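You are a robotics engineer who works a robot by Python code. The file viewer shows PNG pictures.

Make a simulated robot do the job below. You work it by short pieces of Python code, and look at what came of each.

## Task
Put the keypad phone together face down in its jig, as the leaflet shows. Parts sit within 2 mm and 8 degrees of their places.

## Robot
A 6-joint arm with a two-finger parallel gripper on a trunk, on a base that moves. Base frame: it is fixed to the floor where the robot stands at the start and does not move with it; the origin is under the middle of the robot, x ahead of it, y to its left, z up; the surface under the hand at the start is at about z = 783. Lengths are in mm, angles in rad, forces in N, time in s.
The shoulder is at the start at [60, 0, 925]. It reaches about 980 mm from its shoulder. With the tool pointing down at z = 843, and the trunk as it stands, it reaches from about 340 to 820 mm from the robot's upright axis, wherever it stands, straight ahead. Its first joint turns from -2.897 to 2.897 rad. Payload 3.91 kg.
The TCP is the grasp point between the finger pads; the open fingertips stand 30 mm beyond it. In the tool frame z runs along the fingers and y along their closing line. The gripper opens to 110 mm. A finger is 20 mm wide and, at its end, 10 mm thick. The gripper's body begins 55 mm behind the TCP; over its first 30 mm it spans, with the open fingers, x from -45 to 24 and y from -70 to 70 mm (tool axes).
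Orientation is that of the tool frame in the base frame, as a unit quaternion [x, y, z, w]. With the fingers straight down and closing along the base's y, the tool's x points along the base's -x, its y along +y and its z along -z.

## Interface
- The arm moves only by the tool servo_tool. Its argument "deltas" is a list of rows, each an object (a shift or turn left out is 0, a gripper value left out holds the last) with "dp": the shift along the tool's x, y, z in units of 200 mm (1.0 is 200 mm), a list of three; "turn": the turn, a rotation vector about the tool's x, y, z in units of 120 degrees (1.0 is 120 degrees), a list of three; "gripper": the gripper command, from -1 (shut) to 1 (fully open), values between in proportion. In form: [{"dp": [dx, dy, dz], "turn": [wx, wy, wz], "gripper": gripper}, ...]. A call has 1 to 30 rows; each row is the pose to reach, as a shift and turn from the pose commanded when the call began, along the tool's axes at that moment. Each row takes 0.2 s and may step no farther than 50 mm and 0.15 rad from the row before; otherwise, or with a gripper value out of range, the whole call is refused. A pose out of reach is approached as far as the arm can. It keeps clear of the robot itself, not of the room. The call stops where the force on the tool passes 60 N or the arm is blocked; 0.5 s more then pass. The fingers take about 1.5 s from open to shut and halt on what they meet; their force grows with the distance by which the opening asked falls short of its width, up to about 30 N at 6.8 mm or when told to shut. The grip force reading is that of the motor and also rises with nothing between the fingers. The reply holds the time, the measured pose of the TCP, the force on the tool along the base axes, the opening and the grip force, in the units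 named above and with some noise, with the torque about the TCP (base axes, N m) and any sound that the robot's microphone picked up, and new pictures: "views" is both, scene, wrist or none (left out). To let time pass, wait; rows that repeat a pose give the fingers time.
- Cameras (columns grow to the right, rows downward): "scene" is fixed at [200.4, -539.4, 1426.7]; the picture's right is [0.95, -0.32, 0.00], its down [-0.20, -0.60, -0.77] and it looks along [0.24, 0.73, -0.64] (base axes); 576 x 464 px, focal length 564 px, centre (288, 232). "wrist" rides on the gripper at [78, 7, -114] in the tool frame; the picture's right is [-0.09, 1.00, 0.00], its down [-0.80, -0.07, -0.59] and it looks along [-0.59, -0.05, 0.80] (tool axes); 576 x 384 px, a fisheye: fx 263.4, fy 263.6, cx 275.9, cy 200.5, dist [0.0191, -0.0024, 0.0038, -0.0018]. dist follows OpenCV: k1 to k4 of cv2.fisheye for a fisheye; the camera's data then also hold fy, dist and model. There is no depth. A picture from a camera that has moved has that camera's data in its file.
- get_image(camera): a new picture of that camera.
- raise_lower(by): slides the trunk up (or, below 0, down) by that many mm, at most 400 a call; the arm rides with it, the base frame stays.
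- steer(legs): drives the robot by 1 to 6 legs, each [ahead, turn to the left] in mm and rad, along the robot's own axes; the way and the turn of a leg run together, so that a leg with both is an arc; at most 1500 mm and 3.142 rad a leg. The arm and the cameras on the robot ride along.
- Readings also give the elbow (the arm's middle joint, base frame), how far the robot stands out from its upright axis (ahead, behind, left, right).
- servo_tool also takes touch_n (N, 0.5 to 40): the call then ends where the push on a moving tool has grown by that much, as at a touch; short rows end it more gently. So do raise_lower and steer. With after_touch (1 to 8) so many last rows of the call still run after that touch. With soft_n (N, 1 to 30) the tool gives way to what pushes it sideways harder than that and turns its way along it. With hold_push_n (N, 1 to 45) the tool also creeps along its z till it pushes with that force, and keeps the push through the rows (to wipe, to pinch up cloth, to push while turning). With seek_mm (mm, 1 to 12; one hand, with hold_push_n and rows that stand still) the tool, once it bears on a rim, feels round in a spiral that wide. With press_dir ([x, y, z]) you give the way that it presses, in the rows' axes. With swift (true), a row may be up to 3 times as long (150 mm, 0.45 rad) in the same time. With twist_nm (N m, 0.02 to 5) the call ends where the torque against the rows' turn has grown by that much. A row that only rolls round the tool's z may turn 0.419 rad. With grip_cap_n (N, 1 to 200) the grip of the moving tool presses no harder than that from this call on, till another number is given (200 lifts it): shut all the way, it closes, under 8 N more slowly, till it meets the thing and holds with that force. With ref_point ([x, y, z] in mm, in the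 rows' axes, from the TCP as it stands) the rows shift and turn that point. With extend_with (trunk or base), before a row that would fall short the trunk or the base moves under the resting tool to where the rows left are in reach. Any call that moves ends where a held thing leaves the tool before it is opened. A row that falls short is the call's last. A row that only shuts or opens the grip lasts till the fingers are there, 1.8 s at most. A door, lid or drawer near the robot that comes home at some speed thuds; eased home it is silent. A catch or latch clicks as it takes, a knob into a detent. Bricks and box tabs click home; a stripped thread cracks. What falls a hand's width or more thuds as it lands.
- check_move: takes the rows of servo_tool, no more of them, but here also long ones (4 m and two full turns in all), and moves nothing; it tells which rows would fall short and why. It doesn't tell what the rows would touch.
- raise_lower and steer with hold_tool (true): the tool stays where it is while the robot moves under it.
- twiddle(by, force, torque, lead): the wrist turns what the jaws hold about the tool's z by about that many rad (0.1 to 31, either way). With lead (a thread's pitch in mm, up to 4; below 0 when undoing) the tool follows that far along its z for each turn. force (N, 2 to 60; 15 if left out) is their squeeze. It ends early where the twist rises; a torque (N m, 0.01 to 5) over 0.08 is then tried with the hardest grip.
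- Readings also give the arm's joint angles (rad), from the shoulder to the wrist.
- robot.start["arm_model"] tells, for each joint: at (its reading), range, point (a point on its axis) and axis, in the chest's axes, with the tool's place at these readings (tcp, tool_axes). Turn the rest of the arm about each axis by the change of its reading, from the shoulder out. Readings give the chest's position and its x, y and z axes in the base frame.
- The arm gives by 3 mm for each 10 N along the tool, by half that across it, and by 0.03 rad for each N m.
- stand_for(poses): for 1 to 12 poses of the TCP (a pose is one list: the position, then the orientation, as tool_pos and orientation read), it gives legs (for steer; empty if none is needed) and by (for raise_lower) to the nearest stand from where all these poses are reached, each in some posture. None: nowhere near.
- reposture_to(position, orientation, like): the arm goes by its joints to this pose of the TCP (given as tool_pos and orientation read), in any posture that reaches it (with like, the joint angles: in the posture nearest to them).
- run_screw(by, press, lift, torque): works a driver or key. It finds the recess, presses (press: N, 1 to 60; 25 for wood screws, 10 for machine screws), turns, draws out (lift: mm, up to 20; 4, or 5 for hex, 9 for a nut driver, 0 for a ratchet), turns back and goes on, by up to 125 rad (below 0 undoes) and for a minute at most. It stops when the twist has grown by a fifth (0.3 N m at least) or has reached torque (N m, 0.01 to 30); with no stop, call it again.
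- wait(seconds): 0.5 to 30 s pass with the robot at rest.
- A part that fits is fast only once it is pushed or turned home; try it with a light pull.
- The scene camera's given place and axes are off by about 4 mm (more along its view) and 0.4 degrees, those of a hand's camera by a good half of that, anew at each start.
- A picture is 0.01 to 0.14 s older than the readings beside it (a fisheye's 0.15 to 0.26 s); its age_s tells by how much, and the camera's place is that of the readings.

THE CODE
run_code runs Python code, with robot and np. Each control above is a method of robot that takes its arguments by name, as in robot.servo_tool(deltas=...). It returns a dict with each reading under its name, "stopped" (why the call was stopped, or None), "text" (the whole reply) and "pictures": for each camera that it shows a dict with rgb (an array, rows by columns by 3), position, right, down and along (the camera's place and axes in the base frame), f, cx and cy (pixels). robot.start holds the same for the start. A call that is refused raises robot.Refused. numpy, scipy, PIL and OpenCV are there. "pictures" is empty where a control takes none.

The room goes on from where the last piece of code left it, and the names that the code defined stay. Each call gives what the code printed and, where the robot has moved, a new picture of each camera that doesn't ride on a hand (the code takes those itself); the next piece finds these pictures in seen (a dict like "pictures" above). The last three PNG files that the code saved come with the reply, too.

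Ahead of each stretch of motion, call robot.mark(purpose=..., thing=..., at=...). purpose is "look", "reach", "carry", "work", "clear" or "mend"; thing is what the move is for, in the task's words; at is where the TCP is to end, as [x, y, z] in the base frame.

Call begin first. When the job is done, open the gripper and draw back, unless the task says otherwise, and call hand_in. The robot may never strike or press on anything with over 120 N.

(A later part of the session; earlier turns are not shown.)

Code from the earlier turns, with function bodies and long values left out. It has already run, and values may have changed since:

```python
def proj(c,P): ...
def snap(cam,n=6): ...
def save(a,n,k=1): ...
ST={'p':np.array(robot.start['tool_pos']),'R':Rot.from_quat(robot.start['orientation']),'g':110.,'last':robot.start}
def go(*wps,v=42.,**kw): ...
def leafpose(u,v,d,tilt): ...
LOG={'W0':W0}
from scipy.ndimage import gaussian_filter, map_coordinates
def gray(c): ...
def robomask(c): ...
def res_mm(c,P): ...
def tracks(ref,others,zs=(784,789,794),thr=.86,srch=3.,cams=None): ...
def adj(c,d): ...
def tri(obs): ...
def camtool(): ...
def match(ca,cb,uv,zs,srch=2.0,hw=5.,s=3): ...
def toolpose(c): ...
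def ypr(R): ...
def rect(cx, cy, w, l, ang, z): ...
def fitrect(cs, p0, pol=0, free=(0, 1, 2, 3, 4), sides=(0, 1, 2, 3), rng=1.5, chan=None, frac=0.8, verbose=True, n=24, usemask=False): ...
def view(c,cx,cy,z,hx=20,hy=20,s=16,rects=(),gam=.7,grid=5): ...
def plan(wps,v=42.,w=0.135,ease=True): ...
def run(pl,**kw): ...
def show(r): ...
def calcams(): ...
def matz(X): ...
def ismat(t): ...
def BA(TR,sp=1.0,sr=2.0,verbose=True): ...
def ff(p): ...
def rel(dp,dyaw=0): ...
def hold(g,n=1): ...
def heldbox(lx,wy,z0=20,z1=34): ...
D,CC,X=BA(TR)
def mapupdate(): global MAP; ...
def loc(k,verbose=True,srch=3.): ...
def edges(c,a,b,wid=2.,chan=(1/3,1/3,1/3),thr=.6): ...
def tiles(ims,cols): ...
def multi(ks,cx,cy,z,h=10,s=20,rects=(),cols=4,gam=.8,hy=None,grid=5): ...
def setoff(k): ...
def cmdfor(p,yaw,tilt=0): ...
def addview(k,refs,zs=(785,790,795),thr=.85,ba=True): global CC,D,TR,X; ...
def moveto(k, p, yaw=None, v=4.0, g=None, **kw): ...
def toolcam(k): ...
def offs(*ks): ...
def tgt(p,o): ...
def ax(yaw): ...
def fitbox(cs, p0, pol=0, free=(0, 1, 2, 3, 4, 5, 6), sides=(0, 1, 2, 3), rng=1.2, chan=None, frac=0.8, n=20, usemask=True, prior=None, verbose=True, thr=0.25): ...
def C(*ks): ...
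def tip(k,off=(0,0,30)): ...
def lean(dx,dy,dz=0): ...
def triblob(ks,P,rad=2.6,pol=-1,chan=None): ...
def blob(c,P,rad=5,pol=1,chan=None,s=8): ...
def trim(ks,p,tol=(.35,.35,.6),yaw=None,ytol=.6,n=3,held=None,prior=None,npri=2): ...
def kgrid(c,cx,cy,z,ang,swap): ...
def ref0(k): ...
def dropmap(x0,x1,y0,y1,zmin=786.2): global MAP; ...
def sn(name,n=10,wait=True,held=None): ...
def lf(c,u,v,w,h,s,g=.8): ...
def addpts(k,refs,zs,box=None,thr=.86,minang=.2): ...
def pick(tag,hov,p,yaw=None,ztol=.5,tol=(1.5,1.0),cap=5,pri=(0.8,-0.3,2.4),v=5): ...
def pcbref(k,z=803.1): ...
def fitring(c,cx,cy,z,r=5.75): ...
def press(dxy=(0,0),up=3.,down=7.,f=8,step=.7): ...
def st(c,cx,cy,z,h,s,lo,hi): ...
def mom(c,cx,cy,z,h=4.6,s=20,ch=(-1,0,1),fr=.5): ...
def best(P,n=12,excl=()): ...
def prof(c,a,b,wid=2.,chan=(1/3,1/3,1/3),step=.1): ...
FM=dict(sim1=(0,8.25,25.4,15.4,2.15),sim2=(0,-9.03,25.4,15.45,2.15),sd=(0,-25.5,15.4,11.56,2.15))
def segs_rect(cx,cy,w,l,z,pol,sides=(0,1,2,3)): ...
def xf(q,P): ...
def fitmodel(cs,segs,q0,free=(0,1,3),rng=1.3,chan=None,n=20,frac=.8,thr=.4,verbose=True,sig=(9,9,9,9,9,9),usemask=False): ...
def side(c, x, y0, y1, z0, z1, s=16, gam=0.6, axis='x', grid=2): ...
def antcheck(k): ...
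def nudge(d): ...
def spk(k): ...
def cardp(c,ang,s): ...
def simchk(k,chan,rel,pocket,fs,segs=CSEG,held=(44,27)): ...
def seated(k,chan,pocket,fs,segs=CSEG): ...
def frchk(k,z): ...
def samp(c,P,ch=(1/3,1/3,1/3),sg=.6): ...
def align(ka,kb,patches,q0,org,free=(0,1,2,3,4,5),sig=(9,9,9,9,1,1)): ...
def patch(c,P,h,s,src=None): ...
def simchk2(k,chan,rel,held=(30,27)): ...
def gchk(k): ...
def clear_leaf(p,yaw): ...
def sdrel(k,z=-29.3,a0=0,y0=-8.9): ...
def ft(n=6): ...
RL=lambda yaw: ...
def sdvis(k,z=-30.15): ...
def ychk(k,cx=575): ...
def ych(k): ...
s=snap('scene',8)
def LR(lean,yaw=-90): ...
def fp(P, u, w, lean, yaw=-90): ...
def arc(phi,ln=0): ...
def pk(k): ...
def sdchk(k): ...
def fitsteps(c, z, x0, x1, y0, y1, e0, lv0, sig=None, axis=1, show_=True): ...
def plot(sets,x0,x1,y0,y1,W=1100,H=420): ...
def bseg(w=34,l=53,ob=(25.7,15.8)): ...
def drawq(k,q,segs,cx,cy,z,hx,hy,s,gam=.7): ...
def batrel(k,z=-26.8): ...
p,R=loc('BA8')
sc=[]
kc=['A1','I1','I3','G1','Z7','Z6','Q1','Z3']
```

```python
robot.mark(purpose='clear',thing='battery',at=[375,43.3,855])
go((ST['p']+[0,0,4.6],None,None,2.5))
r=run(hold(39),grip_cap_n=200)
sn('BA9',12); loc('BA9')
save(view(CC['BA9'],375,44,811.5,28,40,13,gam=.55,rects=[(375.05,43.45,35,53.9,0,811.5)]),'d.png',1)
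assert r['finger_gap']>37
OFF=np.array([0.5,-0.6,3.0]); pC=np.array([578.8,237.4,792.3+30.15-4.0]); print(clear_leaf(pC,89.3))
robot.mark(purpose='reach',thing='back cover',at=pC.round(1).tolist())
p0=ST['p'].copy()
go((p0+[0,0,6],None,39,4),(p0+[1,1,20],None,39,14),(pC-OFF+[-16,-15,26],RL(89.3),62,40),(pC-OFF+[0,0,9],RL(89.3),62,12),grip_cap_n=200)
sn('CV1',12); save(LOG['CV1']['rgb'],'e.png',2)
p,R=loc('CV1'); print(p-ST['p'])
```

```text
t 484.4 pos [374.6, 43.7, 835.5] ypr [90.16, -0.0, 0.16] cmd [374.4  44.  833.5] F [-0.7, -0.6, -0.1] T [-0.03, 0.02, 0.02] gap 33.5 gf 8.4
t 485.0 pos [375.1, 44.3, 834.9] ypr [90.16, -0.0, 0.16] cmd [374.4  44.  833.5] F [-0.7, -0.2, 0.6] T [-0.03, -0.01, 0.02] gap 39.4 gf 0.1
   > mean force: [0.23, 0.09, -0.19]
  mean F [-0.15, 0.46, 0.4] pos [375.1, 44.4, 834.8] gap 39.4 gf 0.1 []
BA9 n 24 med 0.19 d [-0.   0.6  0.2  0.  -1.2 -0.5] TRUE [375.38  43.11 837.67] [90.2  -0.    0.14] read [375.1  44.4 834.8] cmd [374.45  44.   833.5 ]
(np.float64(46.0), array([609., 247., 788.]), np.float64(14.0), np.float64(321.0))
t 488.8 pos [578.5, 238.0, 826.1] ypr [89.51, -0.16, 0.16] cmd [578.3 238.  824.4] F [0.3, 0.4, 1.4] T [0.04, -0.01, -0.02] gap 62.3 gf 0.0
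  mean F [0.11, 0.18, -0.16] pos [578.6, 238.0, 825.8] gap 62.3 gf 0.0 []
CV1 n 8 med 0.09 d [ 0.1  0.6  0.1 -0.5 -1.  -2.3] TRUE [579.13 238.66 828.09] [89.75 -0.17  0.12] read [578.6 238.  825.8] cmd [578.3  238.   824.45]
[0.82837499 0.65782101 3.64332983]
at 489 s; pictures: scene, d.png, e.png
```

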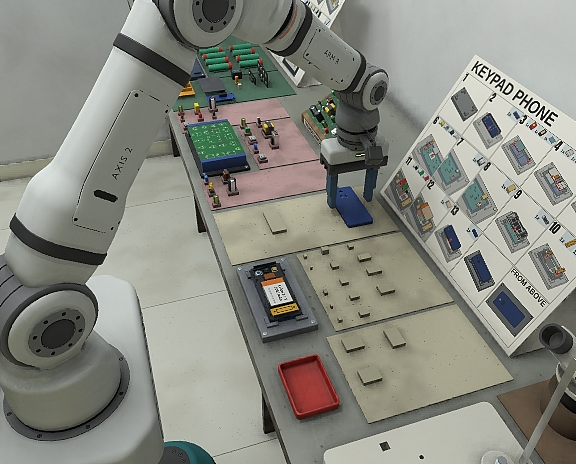

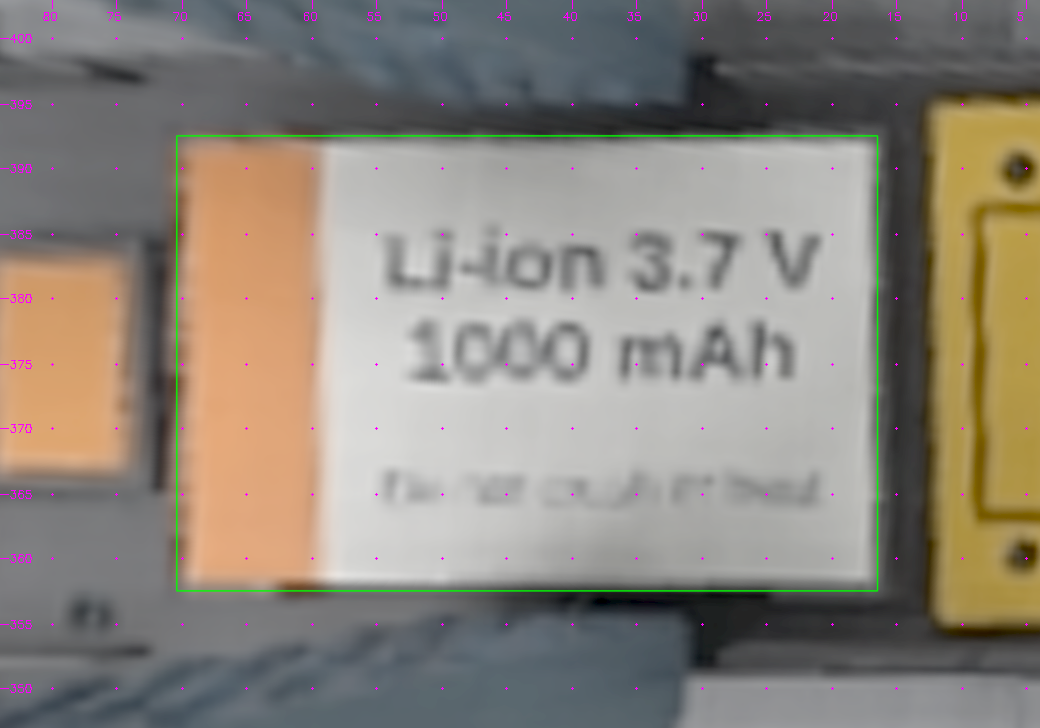

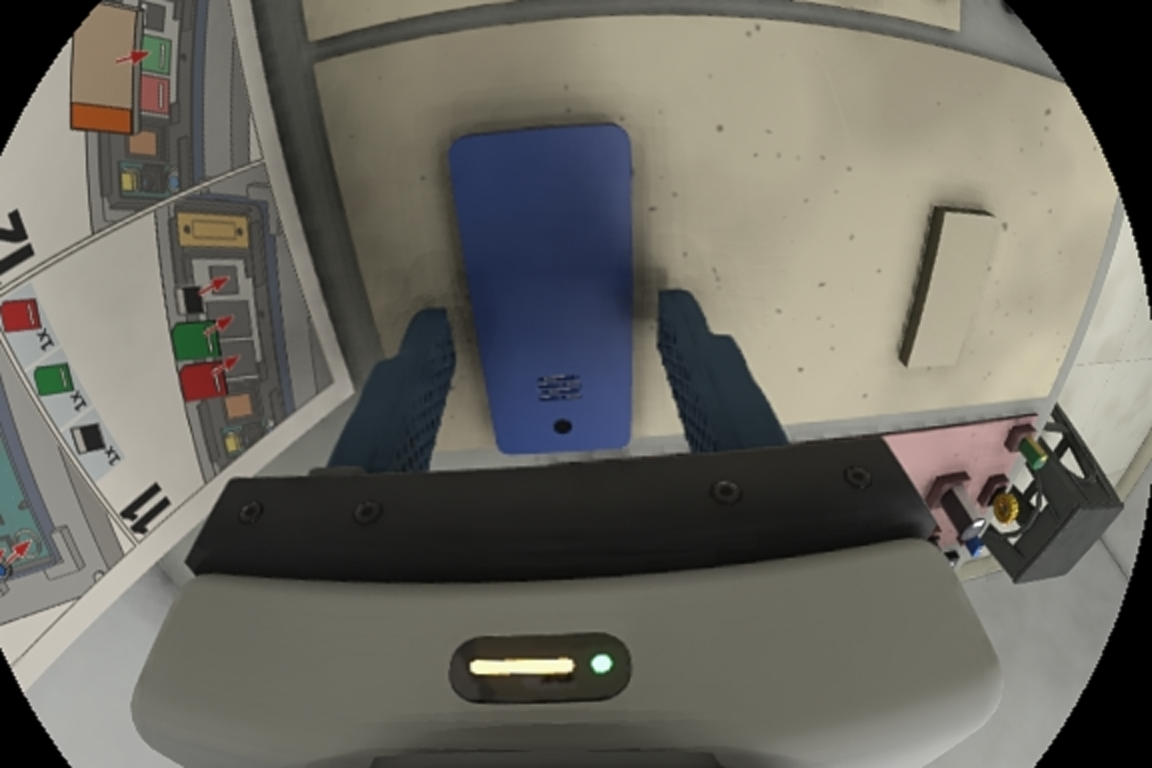

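```python
def covrel(k,z,free=(0,1,2,3),w=49.8,l=114,img=True):
    c=toolcam(k); S=segs_rect(0,0,w,l,0,1)
    q=fitmodel([c],S,(0,0,z,0,0,0),free=free,chan=(-1,0,1),verbose=2,thr=.7,rng=2.5,frac=.75)
    if img: save(drawq(c,q,S,0,0,q[2],34,66,10),'d.png',1)
    return q
q=covrel('CV1',-35.8); q2=covrel('CV1',-35.8,free=(0,1,3),img=False)
```

```text
model [-0.21, 1.81, -34.37, -0.45, 0.0, 0.0] [(0, 20, -0.0), (1, 20, -0.11), (2, 20, 0.1), (3, 20, -0.1)]
model [-0.28, 1.12, -35.8, -0.4, 0.0, 0.0] [(0, 20, 0.52), (1, 20, 0.1), (2, 20, 0.63), (3, 20, 0.15)]
at 489 s; pictures: d.png
```

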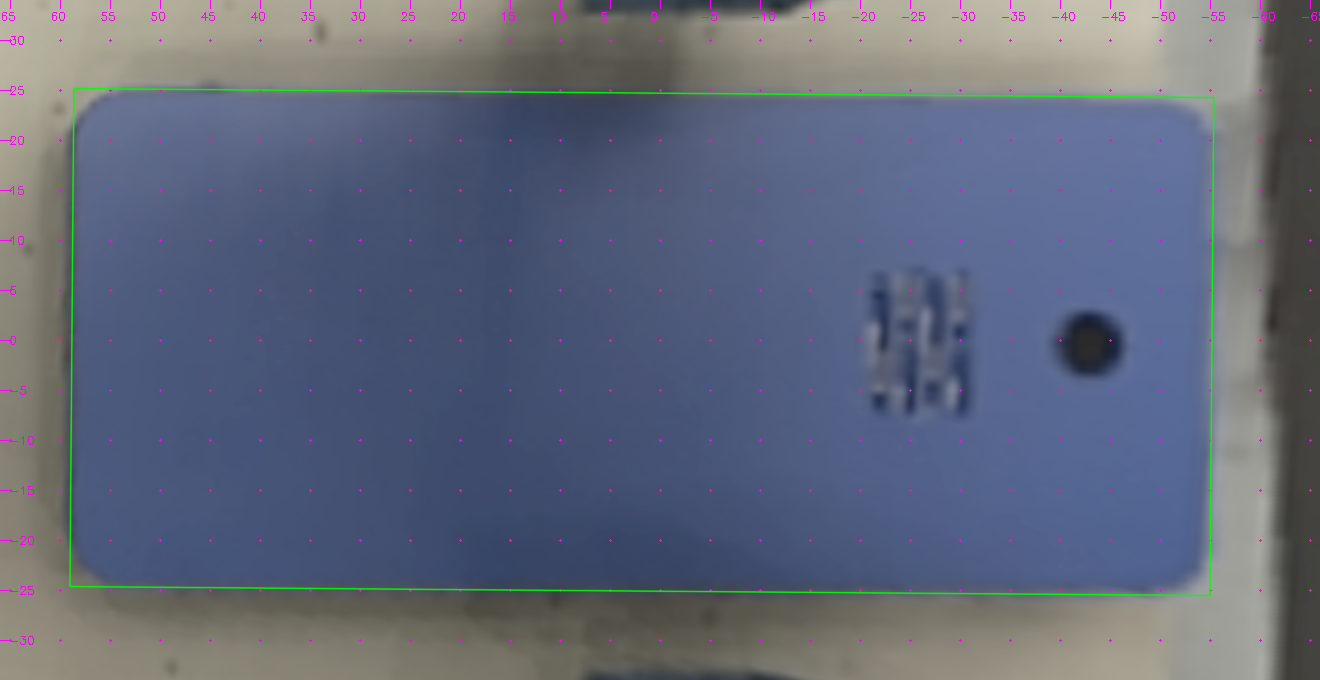

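```python
go((ST['p']+[0.15,-1.3,-9.0],RL(88.9),57,4))
sn('CV2',10); q=covrel('CV2',-26,img=False)
run(hold(42),grip_cap_n=12)
sn('CV3',10); q=covrel('CV3',-26)
```

```text
t 490.3 pos [580.0, 236.3, 816.3] ypr [89.11, -0.24, 0.08] cmd [578.4 236.7 815.4] F [-0.4, 0.1, 0.1] T [0.0, 0.01, 0.0] gap 57.5 gf 0.1
  mean F [-0.14, 0.34, -0.31] pos [580.1, 236.4, 816.4] gap 57.5 gf 0.0 []
model [-0.43, -0.18, -25.86, 0.01, 0.0, 0.0] [(0, 20, 0.0), (1, 20, 0.0), (3, 20, -0.0)]
t 491.7 pos [580.3, 236.5, 816.2] ypr [89.11, -0.24, 0.08] cmd [578.4 236.7 815.4] F [0.4, -0.4, 0.5] T [-0.04, 0.04, 0.03] gap 49.7 gf 11.2
   > mean force: [-0.26, -0.15, 0.27]
  mean F [0.0, -0.01, 0.75] pos [580.3, 236.5, 816.2] gap 49.7 gf 11.4 []
model [-0.08, -0.15, -25.85, 0.1, 0.0, 0.0] [(0, 20, 0.01), (1, 16, 0.0), (3, 16, 0.0)]
at 492 s; pictures: scene, d.png
```

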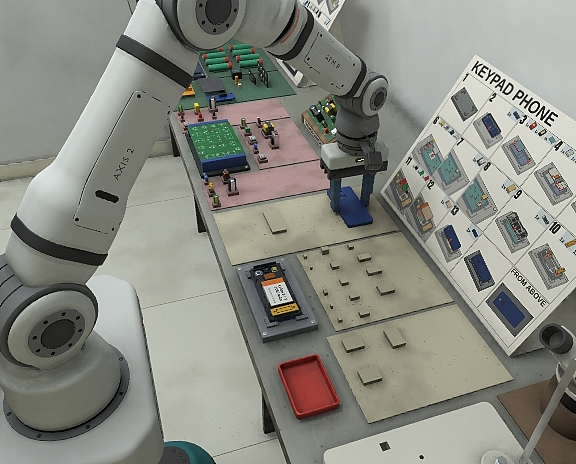

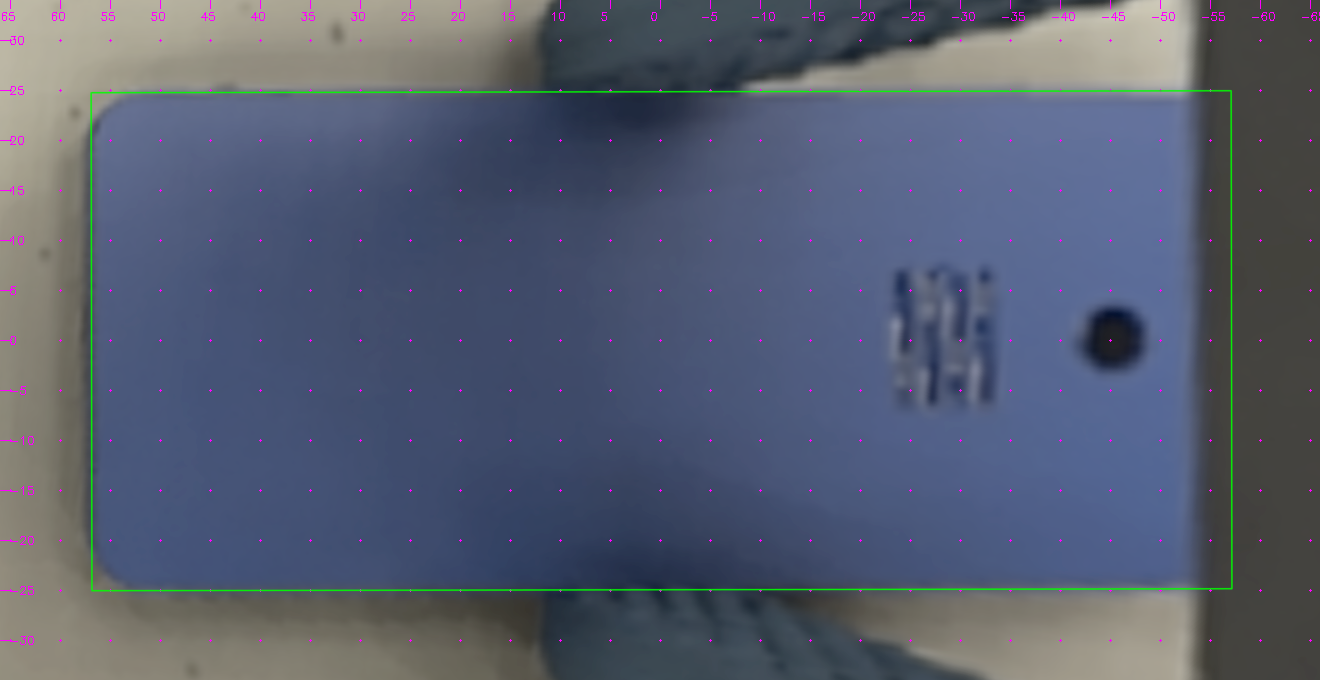

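```python
print(FM)
S=segs_rect(0,0,49.8,114,0,-1)
save(np.vstack([np.hstack([drawq(k,np.array([375.05,52.9,806.6,0,0,0]),S,375,52,806.6,32,66,7,gam=.5) for k in kk]) for kk in(('BA9','Z14'),('V1','Z6'),('U10','T31'))]),'d.png',1)
OFF=np.array([0.75,-0.7,4.0]); pH=np.array([375.0,52.4,849.0])
robot.mark(purpose='carry',thing='back cover',at=[375,52.4,838.5])
p0=ST['p'].copy()
go((p0+[0,0,5],None,None,3),(p0+[-2,-2,24],None,None,14),(np.array([545,207,856.]),None,None,36),(pH-OFF+[12,11,10],RL(89.8),None,38),(pH-OFF,RL(89.8),None,8))
sn('CV4',16); p,R=loc('CV4'); print(p-ST['p'])
save(LOG['CV4']['rgb'],'e.png',2)
q=covrel('CV4',-26,img=False)
```

```text
{'sim1': (0, 8.25, 25.4, 15.4, 2.15), 'sim2': (0, -9.03, 25.4, 15.45, 2.15), 'sd': (0, -25.5, 15.4, 11.56, 2.15)}
t 495.6 pos [374.5, 51.2, 845.6] ypr [90.0, -0.08, -0.08] cmd [374.2  53.1 845. ] F [0.8, 0.7, -0.1] T [-0.01, -0.03, -0.02] gap 49.7 gf 11.4
  mean F [-0.11, 0.32, -0.02] pos [374.5, 51.3, 845.5] gap 49.7 gf 10.9 []
CV4 n 29 med 0.15 d [ 1.3 -1.1 -0.2  0.6 -0.2 -0.4] TRUE [373.79  51.4  848.88] [90.16 -0.02 -0.12] read [374.5  51.3 845.5] cmd [374.25  53.1  845.  ]
[-0.46346095 -1.70337667  3.87898232]
model [-0.1, -0.13, -25.99, 0.21, 0.0, 0.0] [(0, 20, 0.01), (1, 16, 0.0), (3, 16, 0.02)]
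at 496 s; pictures: scene, d.png, e.png
```

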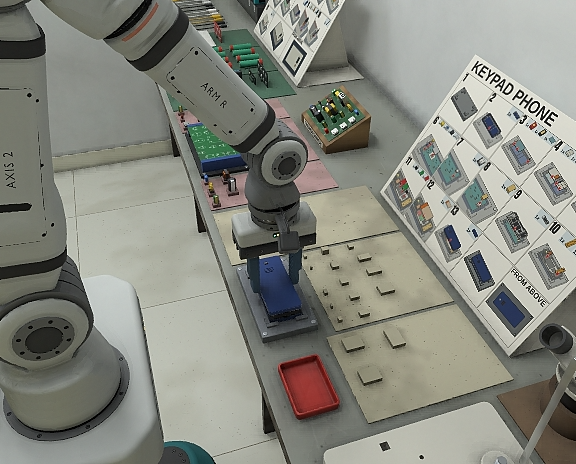

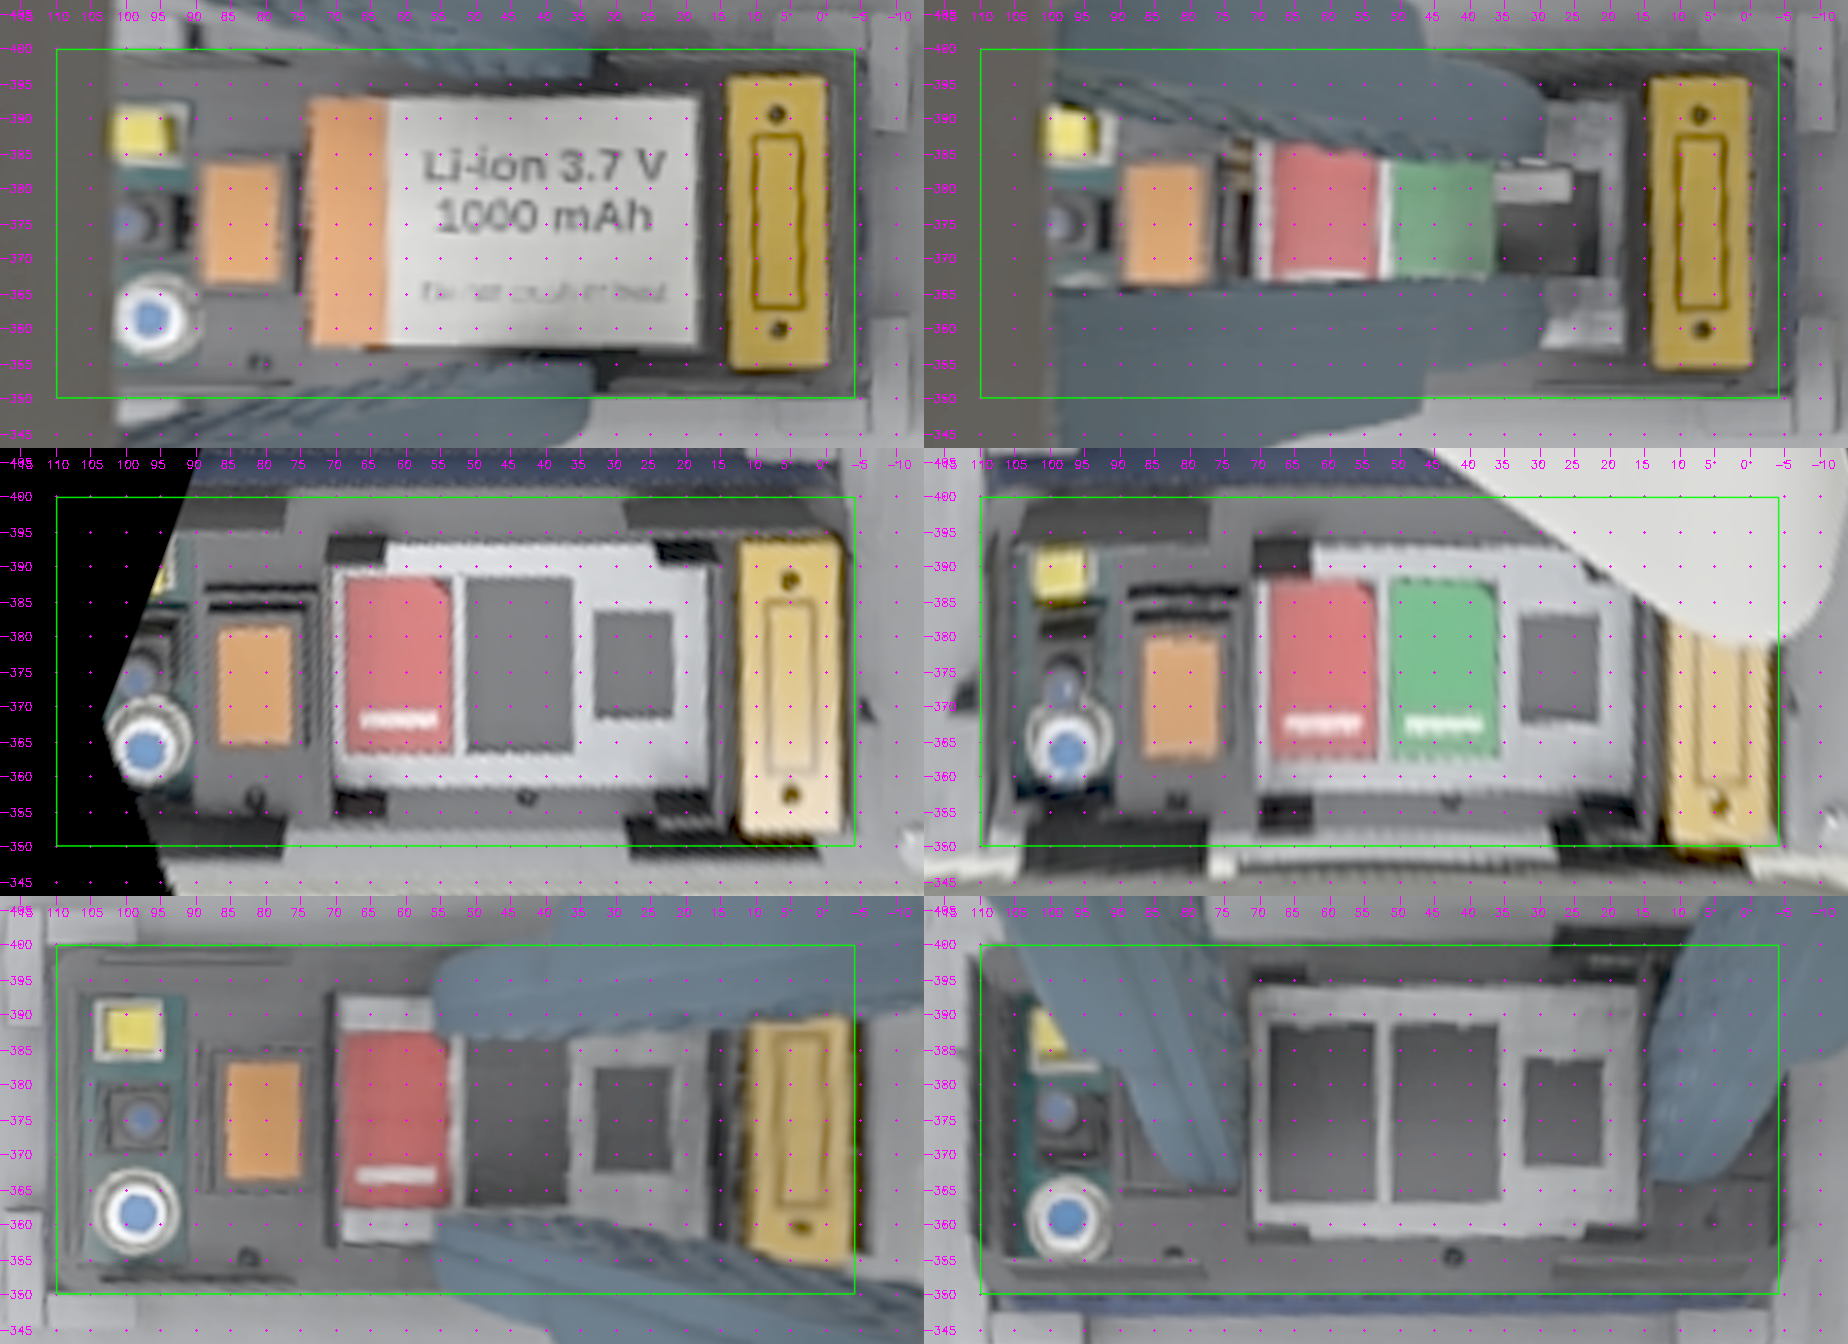

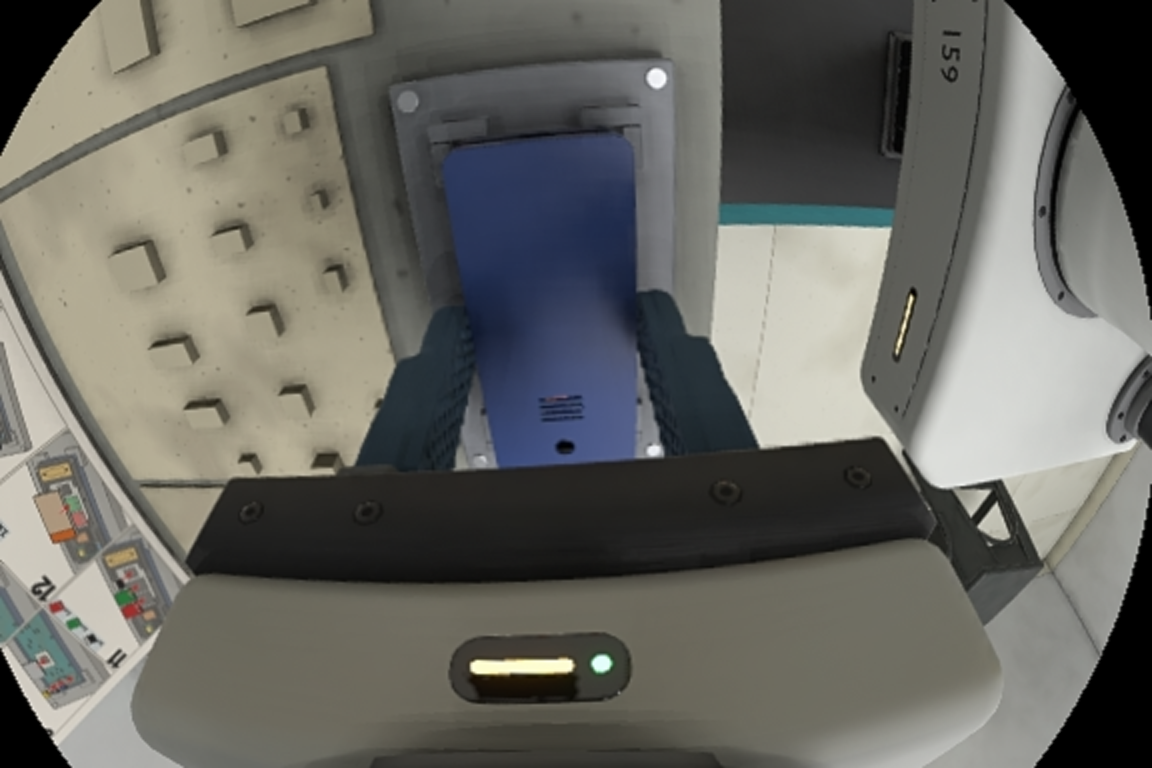

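```python
go((np.array([374.85,53.55,841.0]),RL(89.5),None,2),touch_n=3)
sn('CV5',16); p,R=loc('CV5'); print(p-ST['p'])
q=covrel('CV5',-26,img=False)
save(view(CC['CV5'],375,10,806.6,32,24,16,gam=.5,rects=[(375.05,52.5,49.8,114,0,806.6)]),'d.png',1)
```

```text
t 497.0 pos [374.2, 53.9, 842.6] ypr [89.51, -0.0, -0.16] cmd [374.8  53.6 841. ] F [-0.6, -0.4, 0.6] T [-0.08, 0.0, -0.04] gap 49.7 gf 11.4
  mean F [-0.1, -0.19, 1.24] pos [374.2, 54.0, 842.6] gap 49.7 gf 11.0 []
CV5 n 26 med 0.14 d [ 0.7  0.2 -0.7  1.6  0.3 -1. ] TRUE [374.22  52.59 845.29] [89.64  0.1  -0.05] read [374.2  54.  842.6] cmd [374.85  53.55 841.  ]
[-0.63337003 -0.96324547  4.28718237]
model [-0.07, -0.07, -25.86, 0.21, 0.0, 0.0] [(0, 20, 0.0), (1, 16, 0.0), (3, 16, 0.02)]
at 497 s; pictures: scene, d.png
```

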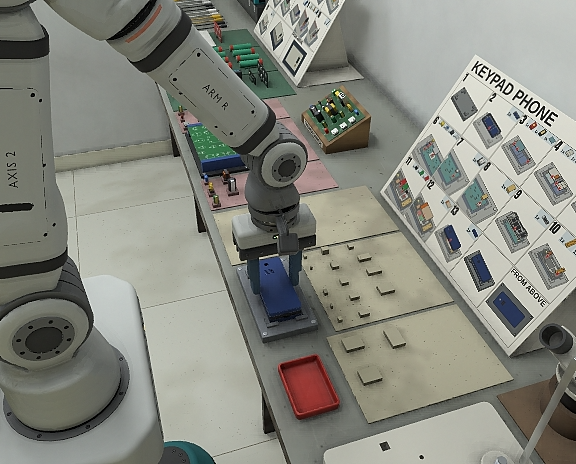

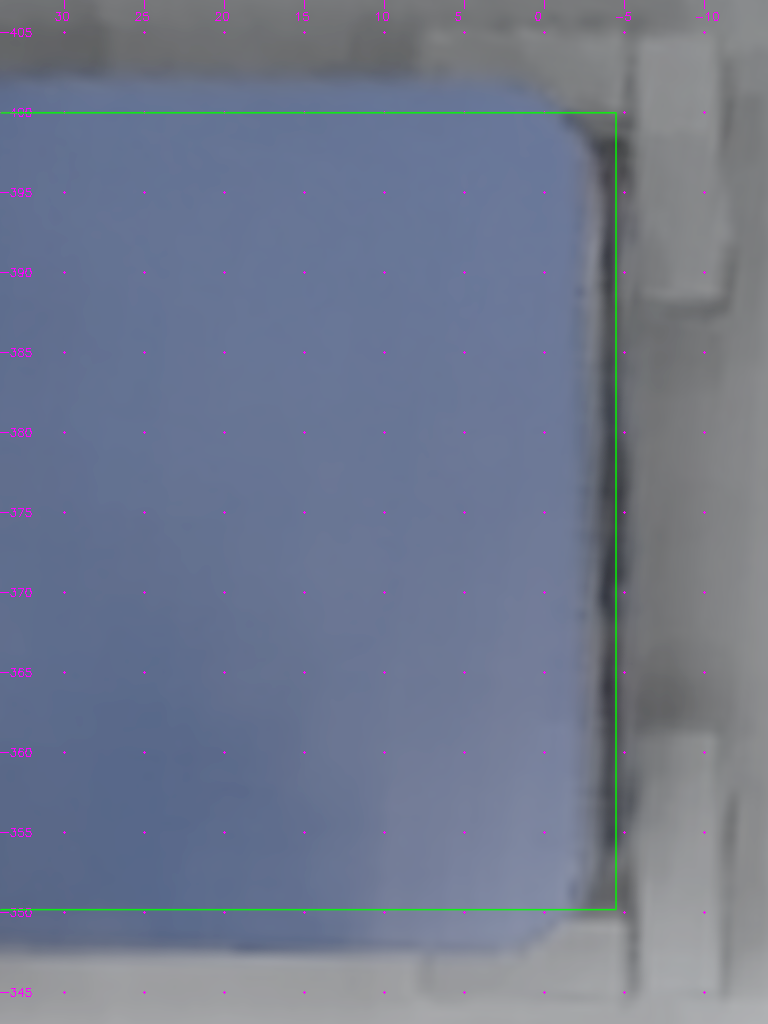

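```python
go((ST['p']+[0.7,-0.15,0.3],RL(89.6),None,2),(ST['p']+[0.7,-0.15,-6.2],RL(89.6),None,1.1),touch_n=4)
sn('CV6',16); p,R=loc('CV6'); print(p-ST['p'])
q=covrel('CV6',-26,img=False)
save(view(CC['CV6'],375,10,806.6,32,24,16,gam=.5,rects=[(375.05,52.5,49.8,114,0,806.6)]),'d.png',1)
```

```text
t 499.2 pos [375.6, 52.3, 837.5] ypr [89.68, -0.24, 0.08] cmd [375.6  53.4 834.8] F [-3.1, 0.7, 1.9] T [0.08, 0.09, 0.01] gap 49.7 gf 10.6
   > heard: snap
  mean F [-3.0, 0.18, 2.08] pos [375.6, 52.3, 837.5] gap 49.7 gf 11.2 []
CV6 n 27 med 0.14 d [ 1.4  0.2 -0.2  1.5  0.1 -0.9] TRUE [374.95  52.13 839.49] [89.63 -0.09  0.13] read [375.6  52.3 837.5] cmd [375.55  53.4  834.8 ]
[-0.59640509 -1.26722435  4.68819562]
model [-0.04, -0.16, -25.74, 0.2, 0.0, 0.0] [(0, 20, 0.01), (1, 17, -0.0), (3, 16, -0.01)]
at 500 s; pictures: scene, d.png
```

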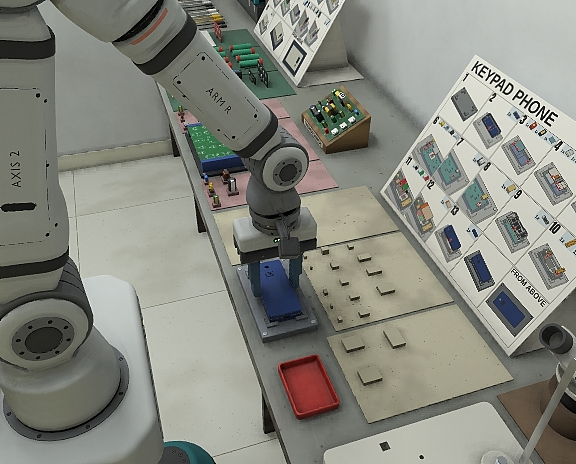

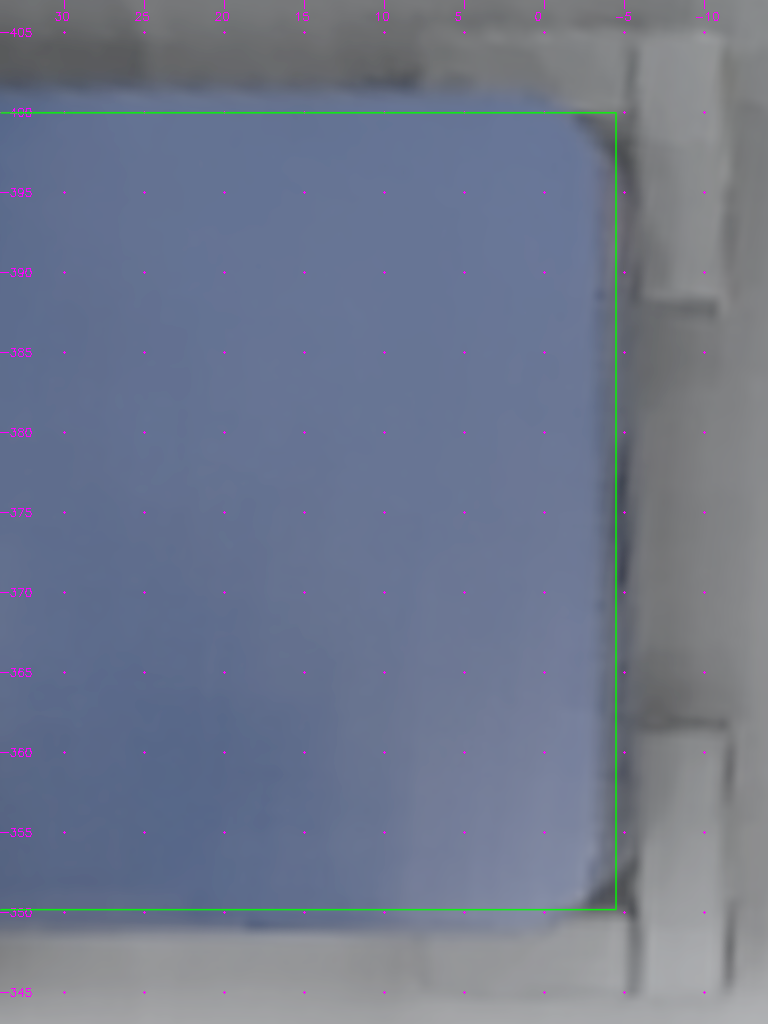

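```python
robot.mark(purpose='work',thing='back cover',at=[375,52.2,839])
go((ST['p']+[-0.55,0,-4.0],None,None,1.3))
sn('CV7',16); p,R=loc('CV7'); print(p-ST['p'])
q=covrel('CV7',-26,img=False)
```

```text
t 500.6 pos [375.5, 52.3, 837.3] ypr [89.68, -0.24, -0.08] cmd [375.   53.4 830.8] F [-1.3, -0.1, 13.2] T [0.01, 0.04, 0.05] gap 49.6 gf 10.9
  mean F [-1.3, -0.52, 12.21] pos [375.5, 52.3, 837.2] gap 49.6 gf 11.4 []
CV7 n 28 med 0.16 d [ 0.1 -0.1  1.2  0.9 -0.2 -0.8] TRUE [374.81  52.1  839.35] [89.68 -0.   -0.03] read [375.5  52.3 837.2] cmd [375.   53.4 830.8]
[-0.18746285 -1.30015528  8.5534496 ]
model [-0.03, -0.16, -25.57, 0.2, 0.0, 0.0] [(0, 20, -0.0), (1, 16, -0.01), (3, 16, -0.01)]
at 501 s; pictures: scene
```

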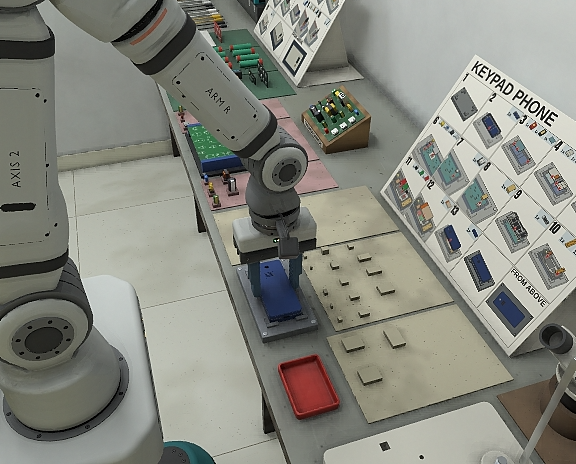

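```python
robot.mark(purpose='work',thing='back cover',at=[375,52.2,840])
go((ST['p']+[-0.15,0,5.8],None,None,1.6))
sn('CV8',16); p,R=loc('CV8'); print(p-ST['p'])
q=covrel('CV8',-26,img=False)
save(tiles([view(CC[k],375,2,804,32,14,16,gam=.5) for k in('CV7','CV8')],2),'d.png',1)
```

```text
t 502.3 pos [374.6, 52.8, 837.9] ypr [89.68, -0.08, -0.08] cmd [374.8  53.4 836.6] F [0.0, -1.6, -0.1] T [0.02, 0.04, 0.02] gap 49.6 gf 11.5
   > heard: pop
  mean F [-0.68, -1.14, -0.2] pos [374.6, 52.6, 837.9] gap 49.6 gf 11.2 []
CV8 n 26 med 0.14 d [ 0.4  0.8  0.2  1.7 -0.2 -0.7] TRUE [375.07  52.65 841.15] [89.68  0.06 -0.02] read [374.6  52.6 837.9] cmd [374.85  53.4  836.6 ]
[ 0.21812072 -0.75331368  4.54954146]
model [-0.05, -0.1, -25.67, 0.21, 0.0, 0.0] [(0, 20, 0.0), (1, 16, -0.0), (3, 16, 0.0)]
at 503 s; pictures: scene, d.png
```

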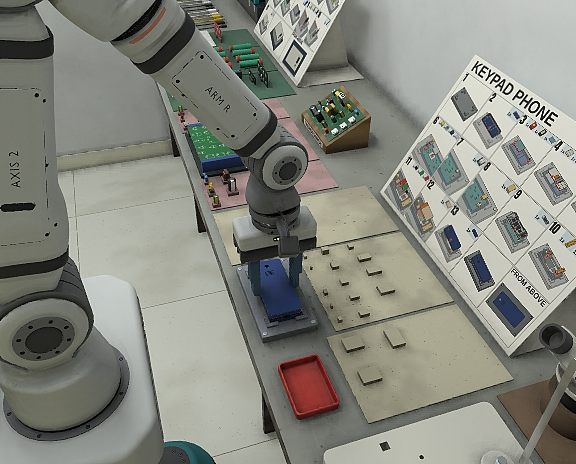

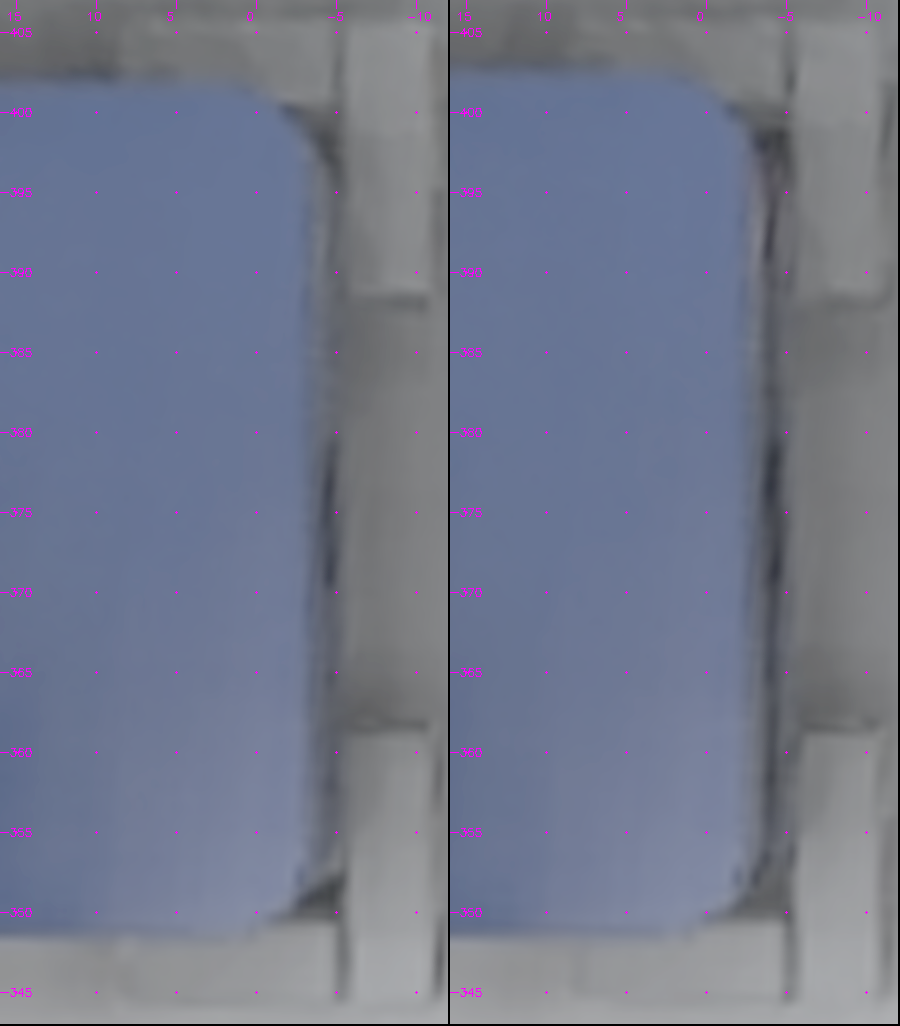

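```python
s8=snap('scene',30); SC8=s8
def scam(s):
    c=dict(CC['S1']); c['rgb']=s['rgb']; return c
save(s8['rgb'][245:345,230:330],'d.png',10)
ims=[]
for k in('BA9','CV5','CV7','CV8'):
    ims.append(st(CC[k],375,-3,805,30,10,10,110)[:,180:420])
save(np.hstack(ims),'e.png',1)
save(side(scam(s8),-4.5,345,405,790,820,s=16,axis='y'),'f.png',1)
```

```text
at 503 s; pictures: d.png, e.png, f.png
```

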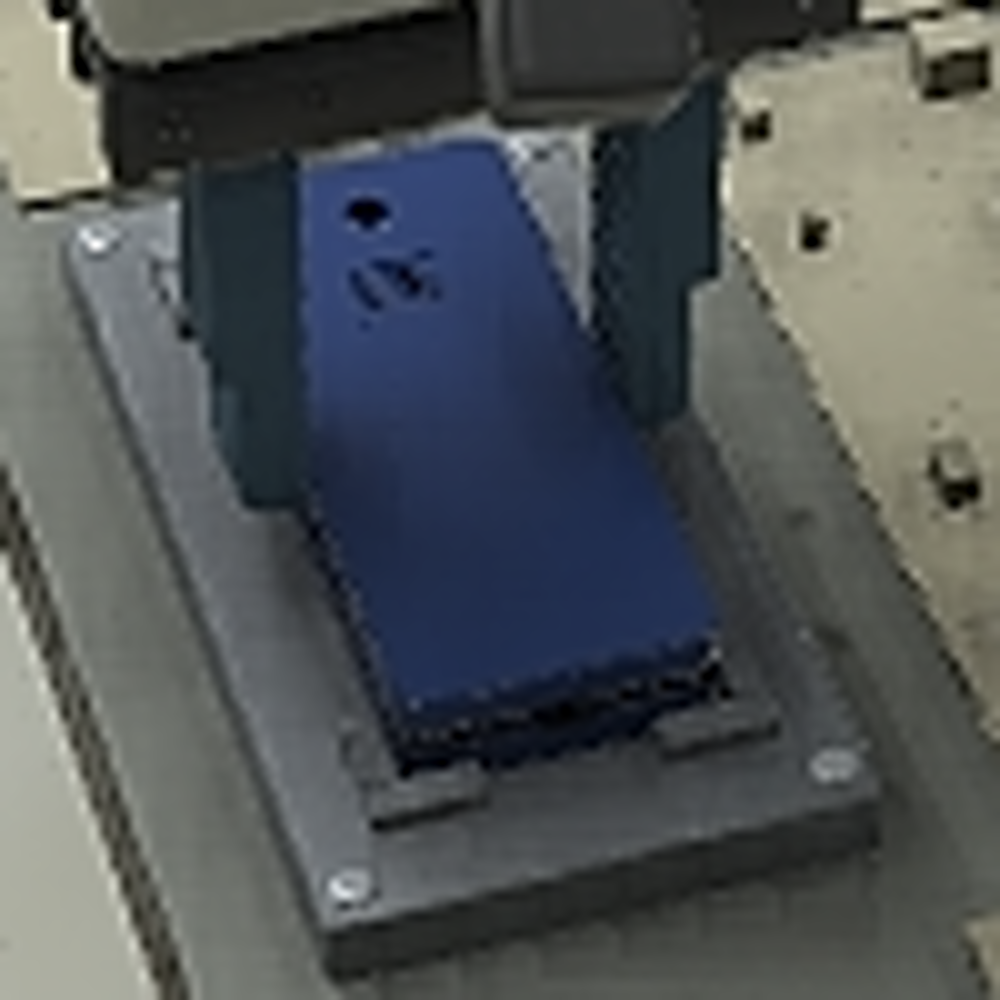

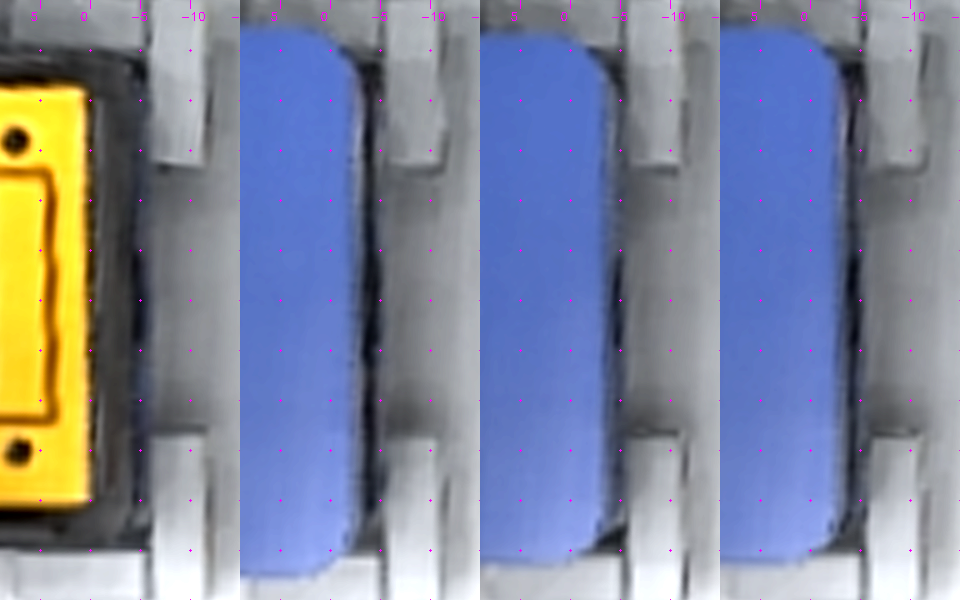

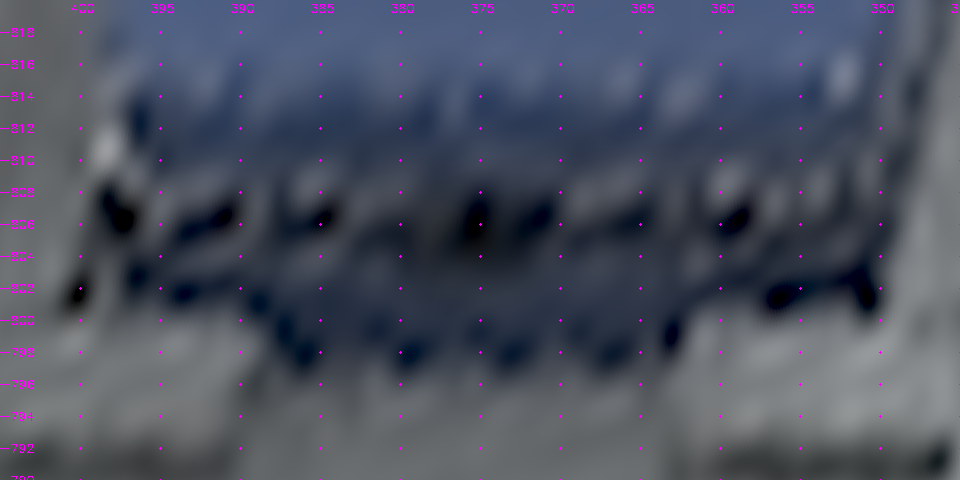

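```python
print(type(s))
a=scam(s); b=scam(s8)
save(np.vstack([side(a,-4.5,345,405,790,820,s=16,axis='y'),side(b,-4.5,345,405,790,820,s=16,axis='y')]),'f.png',1)
def zprof(c,xs,y=-4.5):
    zs=np.arange(792,818,.5); out=[]
    for z in zs:
        uv=proj(c,np.c_[xs,0*xs+y,0*xs+z]); out.append([map_coordinates(c['rgb'][...,i],[uv[:,1],uv[:,0]],order=1).mean() for i in range(3)])
    return zs,np.array(out)
xs=np.r_[np.arange(364,370,.5),np.arange(381,387,.5)]
za,pa=zprof(a,xs); zb,pb=zprof(b,xs)
for z,u,v in zip(za,pa,pb): print(z,u.round(0),v.round(0))
```

```text
<class 'dict'>
792.0 [65. 68. 71.] [54. 57. 59.]
792.5 [64. 67. 69.] [53. 55. 58.]
793.0 [63. 66. 69.] [52. 55. 57.]
793.5 [62. 65. 68.] [51. 54. 57.]
794.0 [61. 64. 68.] [51. 53. 57.]
794.5 [60. 63. 67.] [50. 52. 56.]
795.0 [57. 60. 64.] [47. 50. 54.]
795.5 [51. 54. 59.] [42. 45. 50.]
796.0 [43. 46. 52.] [36. 39. 45.]
796.5 [34. 37. 44.] [30. 33. 39.]
797.0 [25. 29. 36.] [23. 26. 33.]
797.5 [19. 22. 30.] [17. 21. 29.]
798.0 [15. 19. 27.] [14. 18. 27.]
798.5 [13. 17. 26.] [12. 16. 25.]
799.0 [12. 16. 26.] [11. 16. 25.]
799.5 [13. 17. 27.] [11. 16. 26.]
800.0 [13. 18. 28.] [12. 16. 27.]
800.5 [14. 18. 29.] [12. 17. 28.]
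801.0 [15. 19. 30.] [13. 18. 29.]
801.5 [16. 20. 31.] [14. 19. 30.]
802.0 [17. 21. 32.] [16. 20. 31.]
802.5 [18. 22. 32.] [17. 22. 32.]
803.0 [20. 24. 33.] [19. 23. 33.]
803.5 [22. 25. 34.] [19. 23. 33.]
804.0 [22. 26. 33.] [19. 23. 31.]
804.5 [22. 25. 31.] [17. 20. 28.]
805.0 [21. 23. 29.] [14. 17. 24.]
805.5 [19. 21. 26.] [12. 15. 21.]
806.0 [18. 20. 24.] [12. 15. 21.]
806.5 [18. 20. 22.] [15. 18. 24.]
807.0 [19. 21. 22.] [20. 24. 31.]
807.5 [21. 22. 23.] [26. 29. 37.]
808.0 [21. 22. 22.] [29. 33. 42.]
808.5 [22. 22. 22.] [29. 34. 44.]
809.0 [22. 22. 20.] [27. 32. 43.]
809.5 [22. 21. 18.] [24. 29. 41.]
810.0 [21. 19. 16.] [21. 27. 40.]
810.5 [20. 17. 12.] [19. 25. 40.]
811.0 [19. 15.  9.] [18. 24. 40.]
811.5 [19. 13.  5.] [17. 24. 41.]
812.0 [22. 14.  4.] [17. 25. 43.]
812.5 [31. 20.  7.] [18. 26. 45.]
813.0 [48. 35. 15.] [21. 29. 49.]
813.5 [74. 59. 30.] [24. 33. 54.]
814.0 [106.  87.  50.] [27. 37. 60.]
814.5 [138. 117.  71.] [30. 40. 65.]
815.0 [165. 141.  88.] [33. 43. 69.]
815.5 [182. 156.  96.] [34. 45. 73.]
816.0 [186. 157.  94.] [35. 47. 76.]
816.5 [176. 145.  80.] [36. 48. 78.]
817.0 [160. 128.  63.] [36. 49. 79.]
817.5 [142. 109.  46.] [36. 49. 80.]
at 503 s; pictures: f.png
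```

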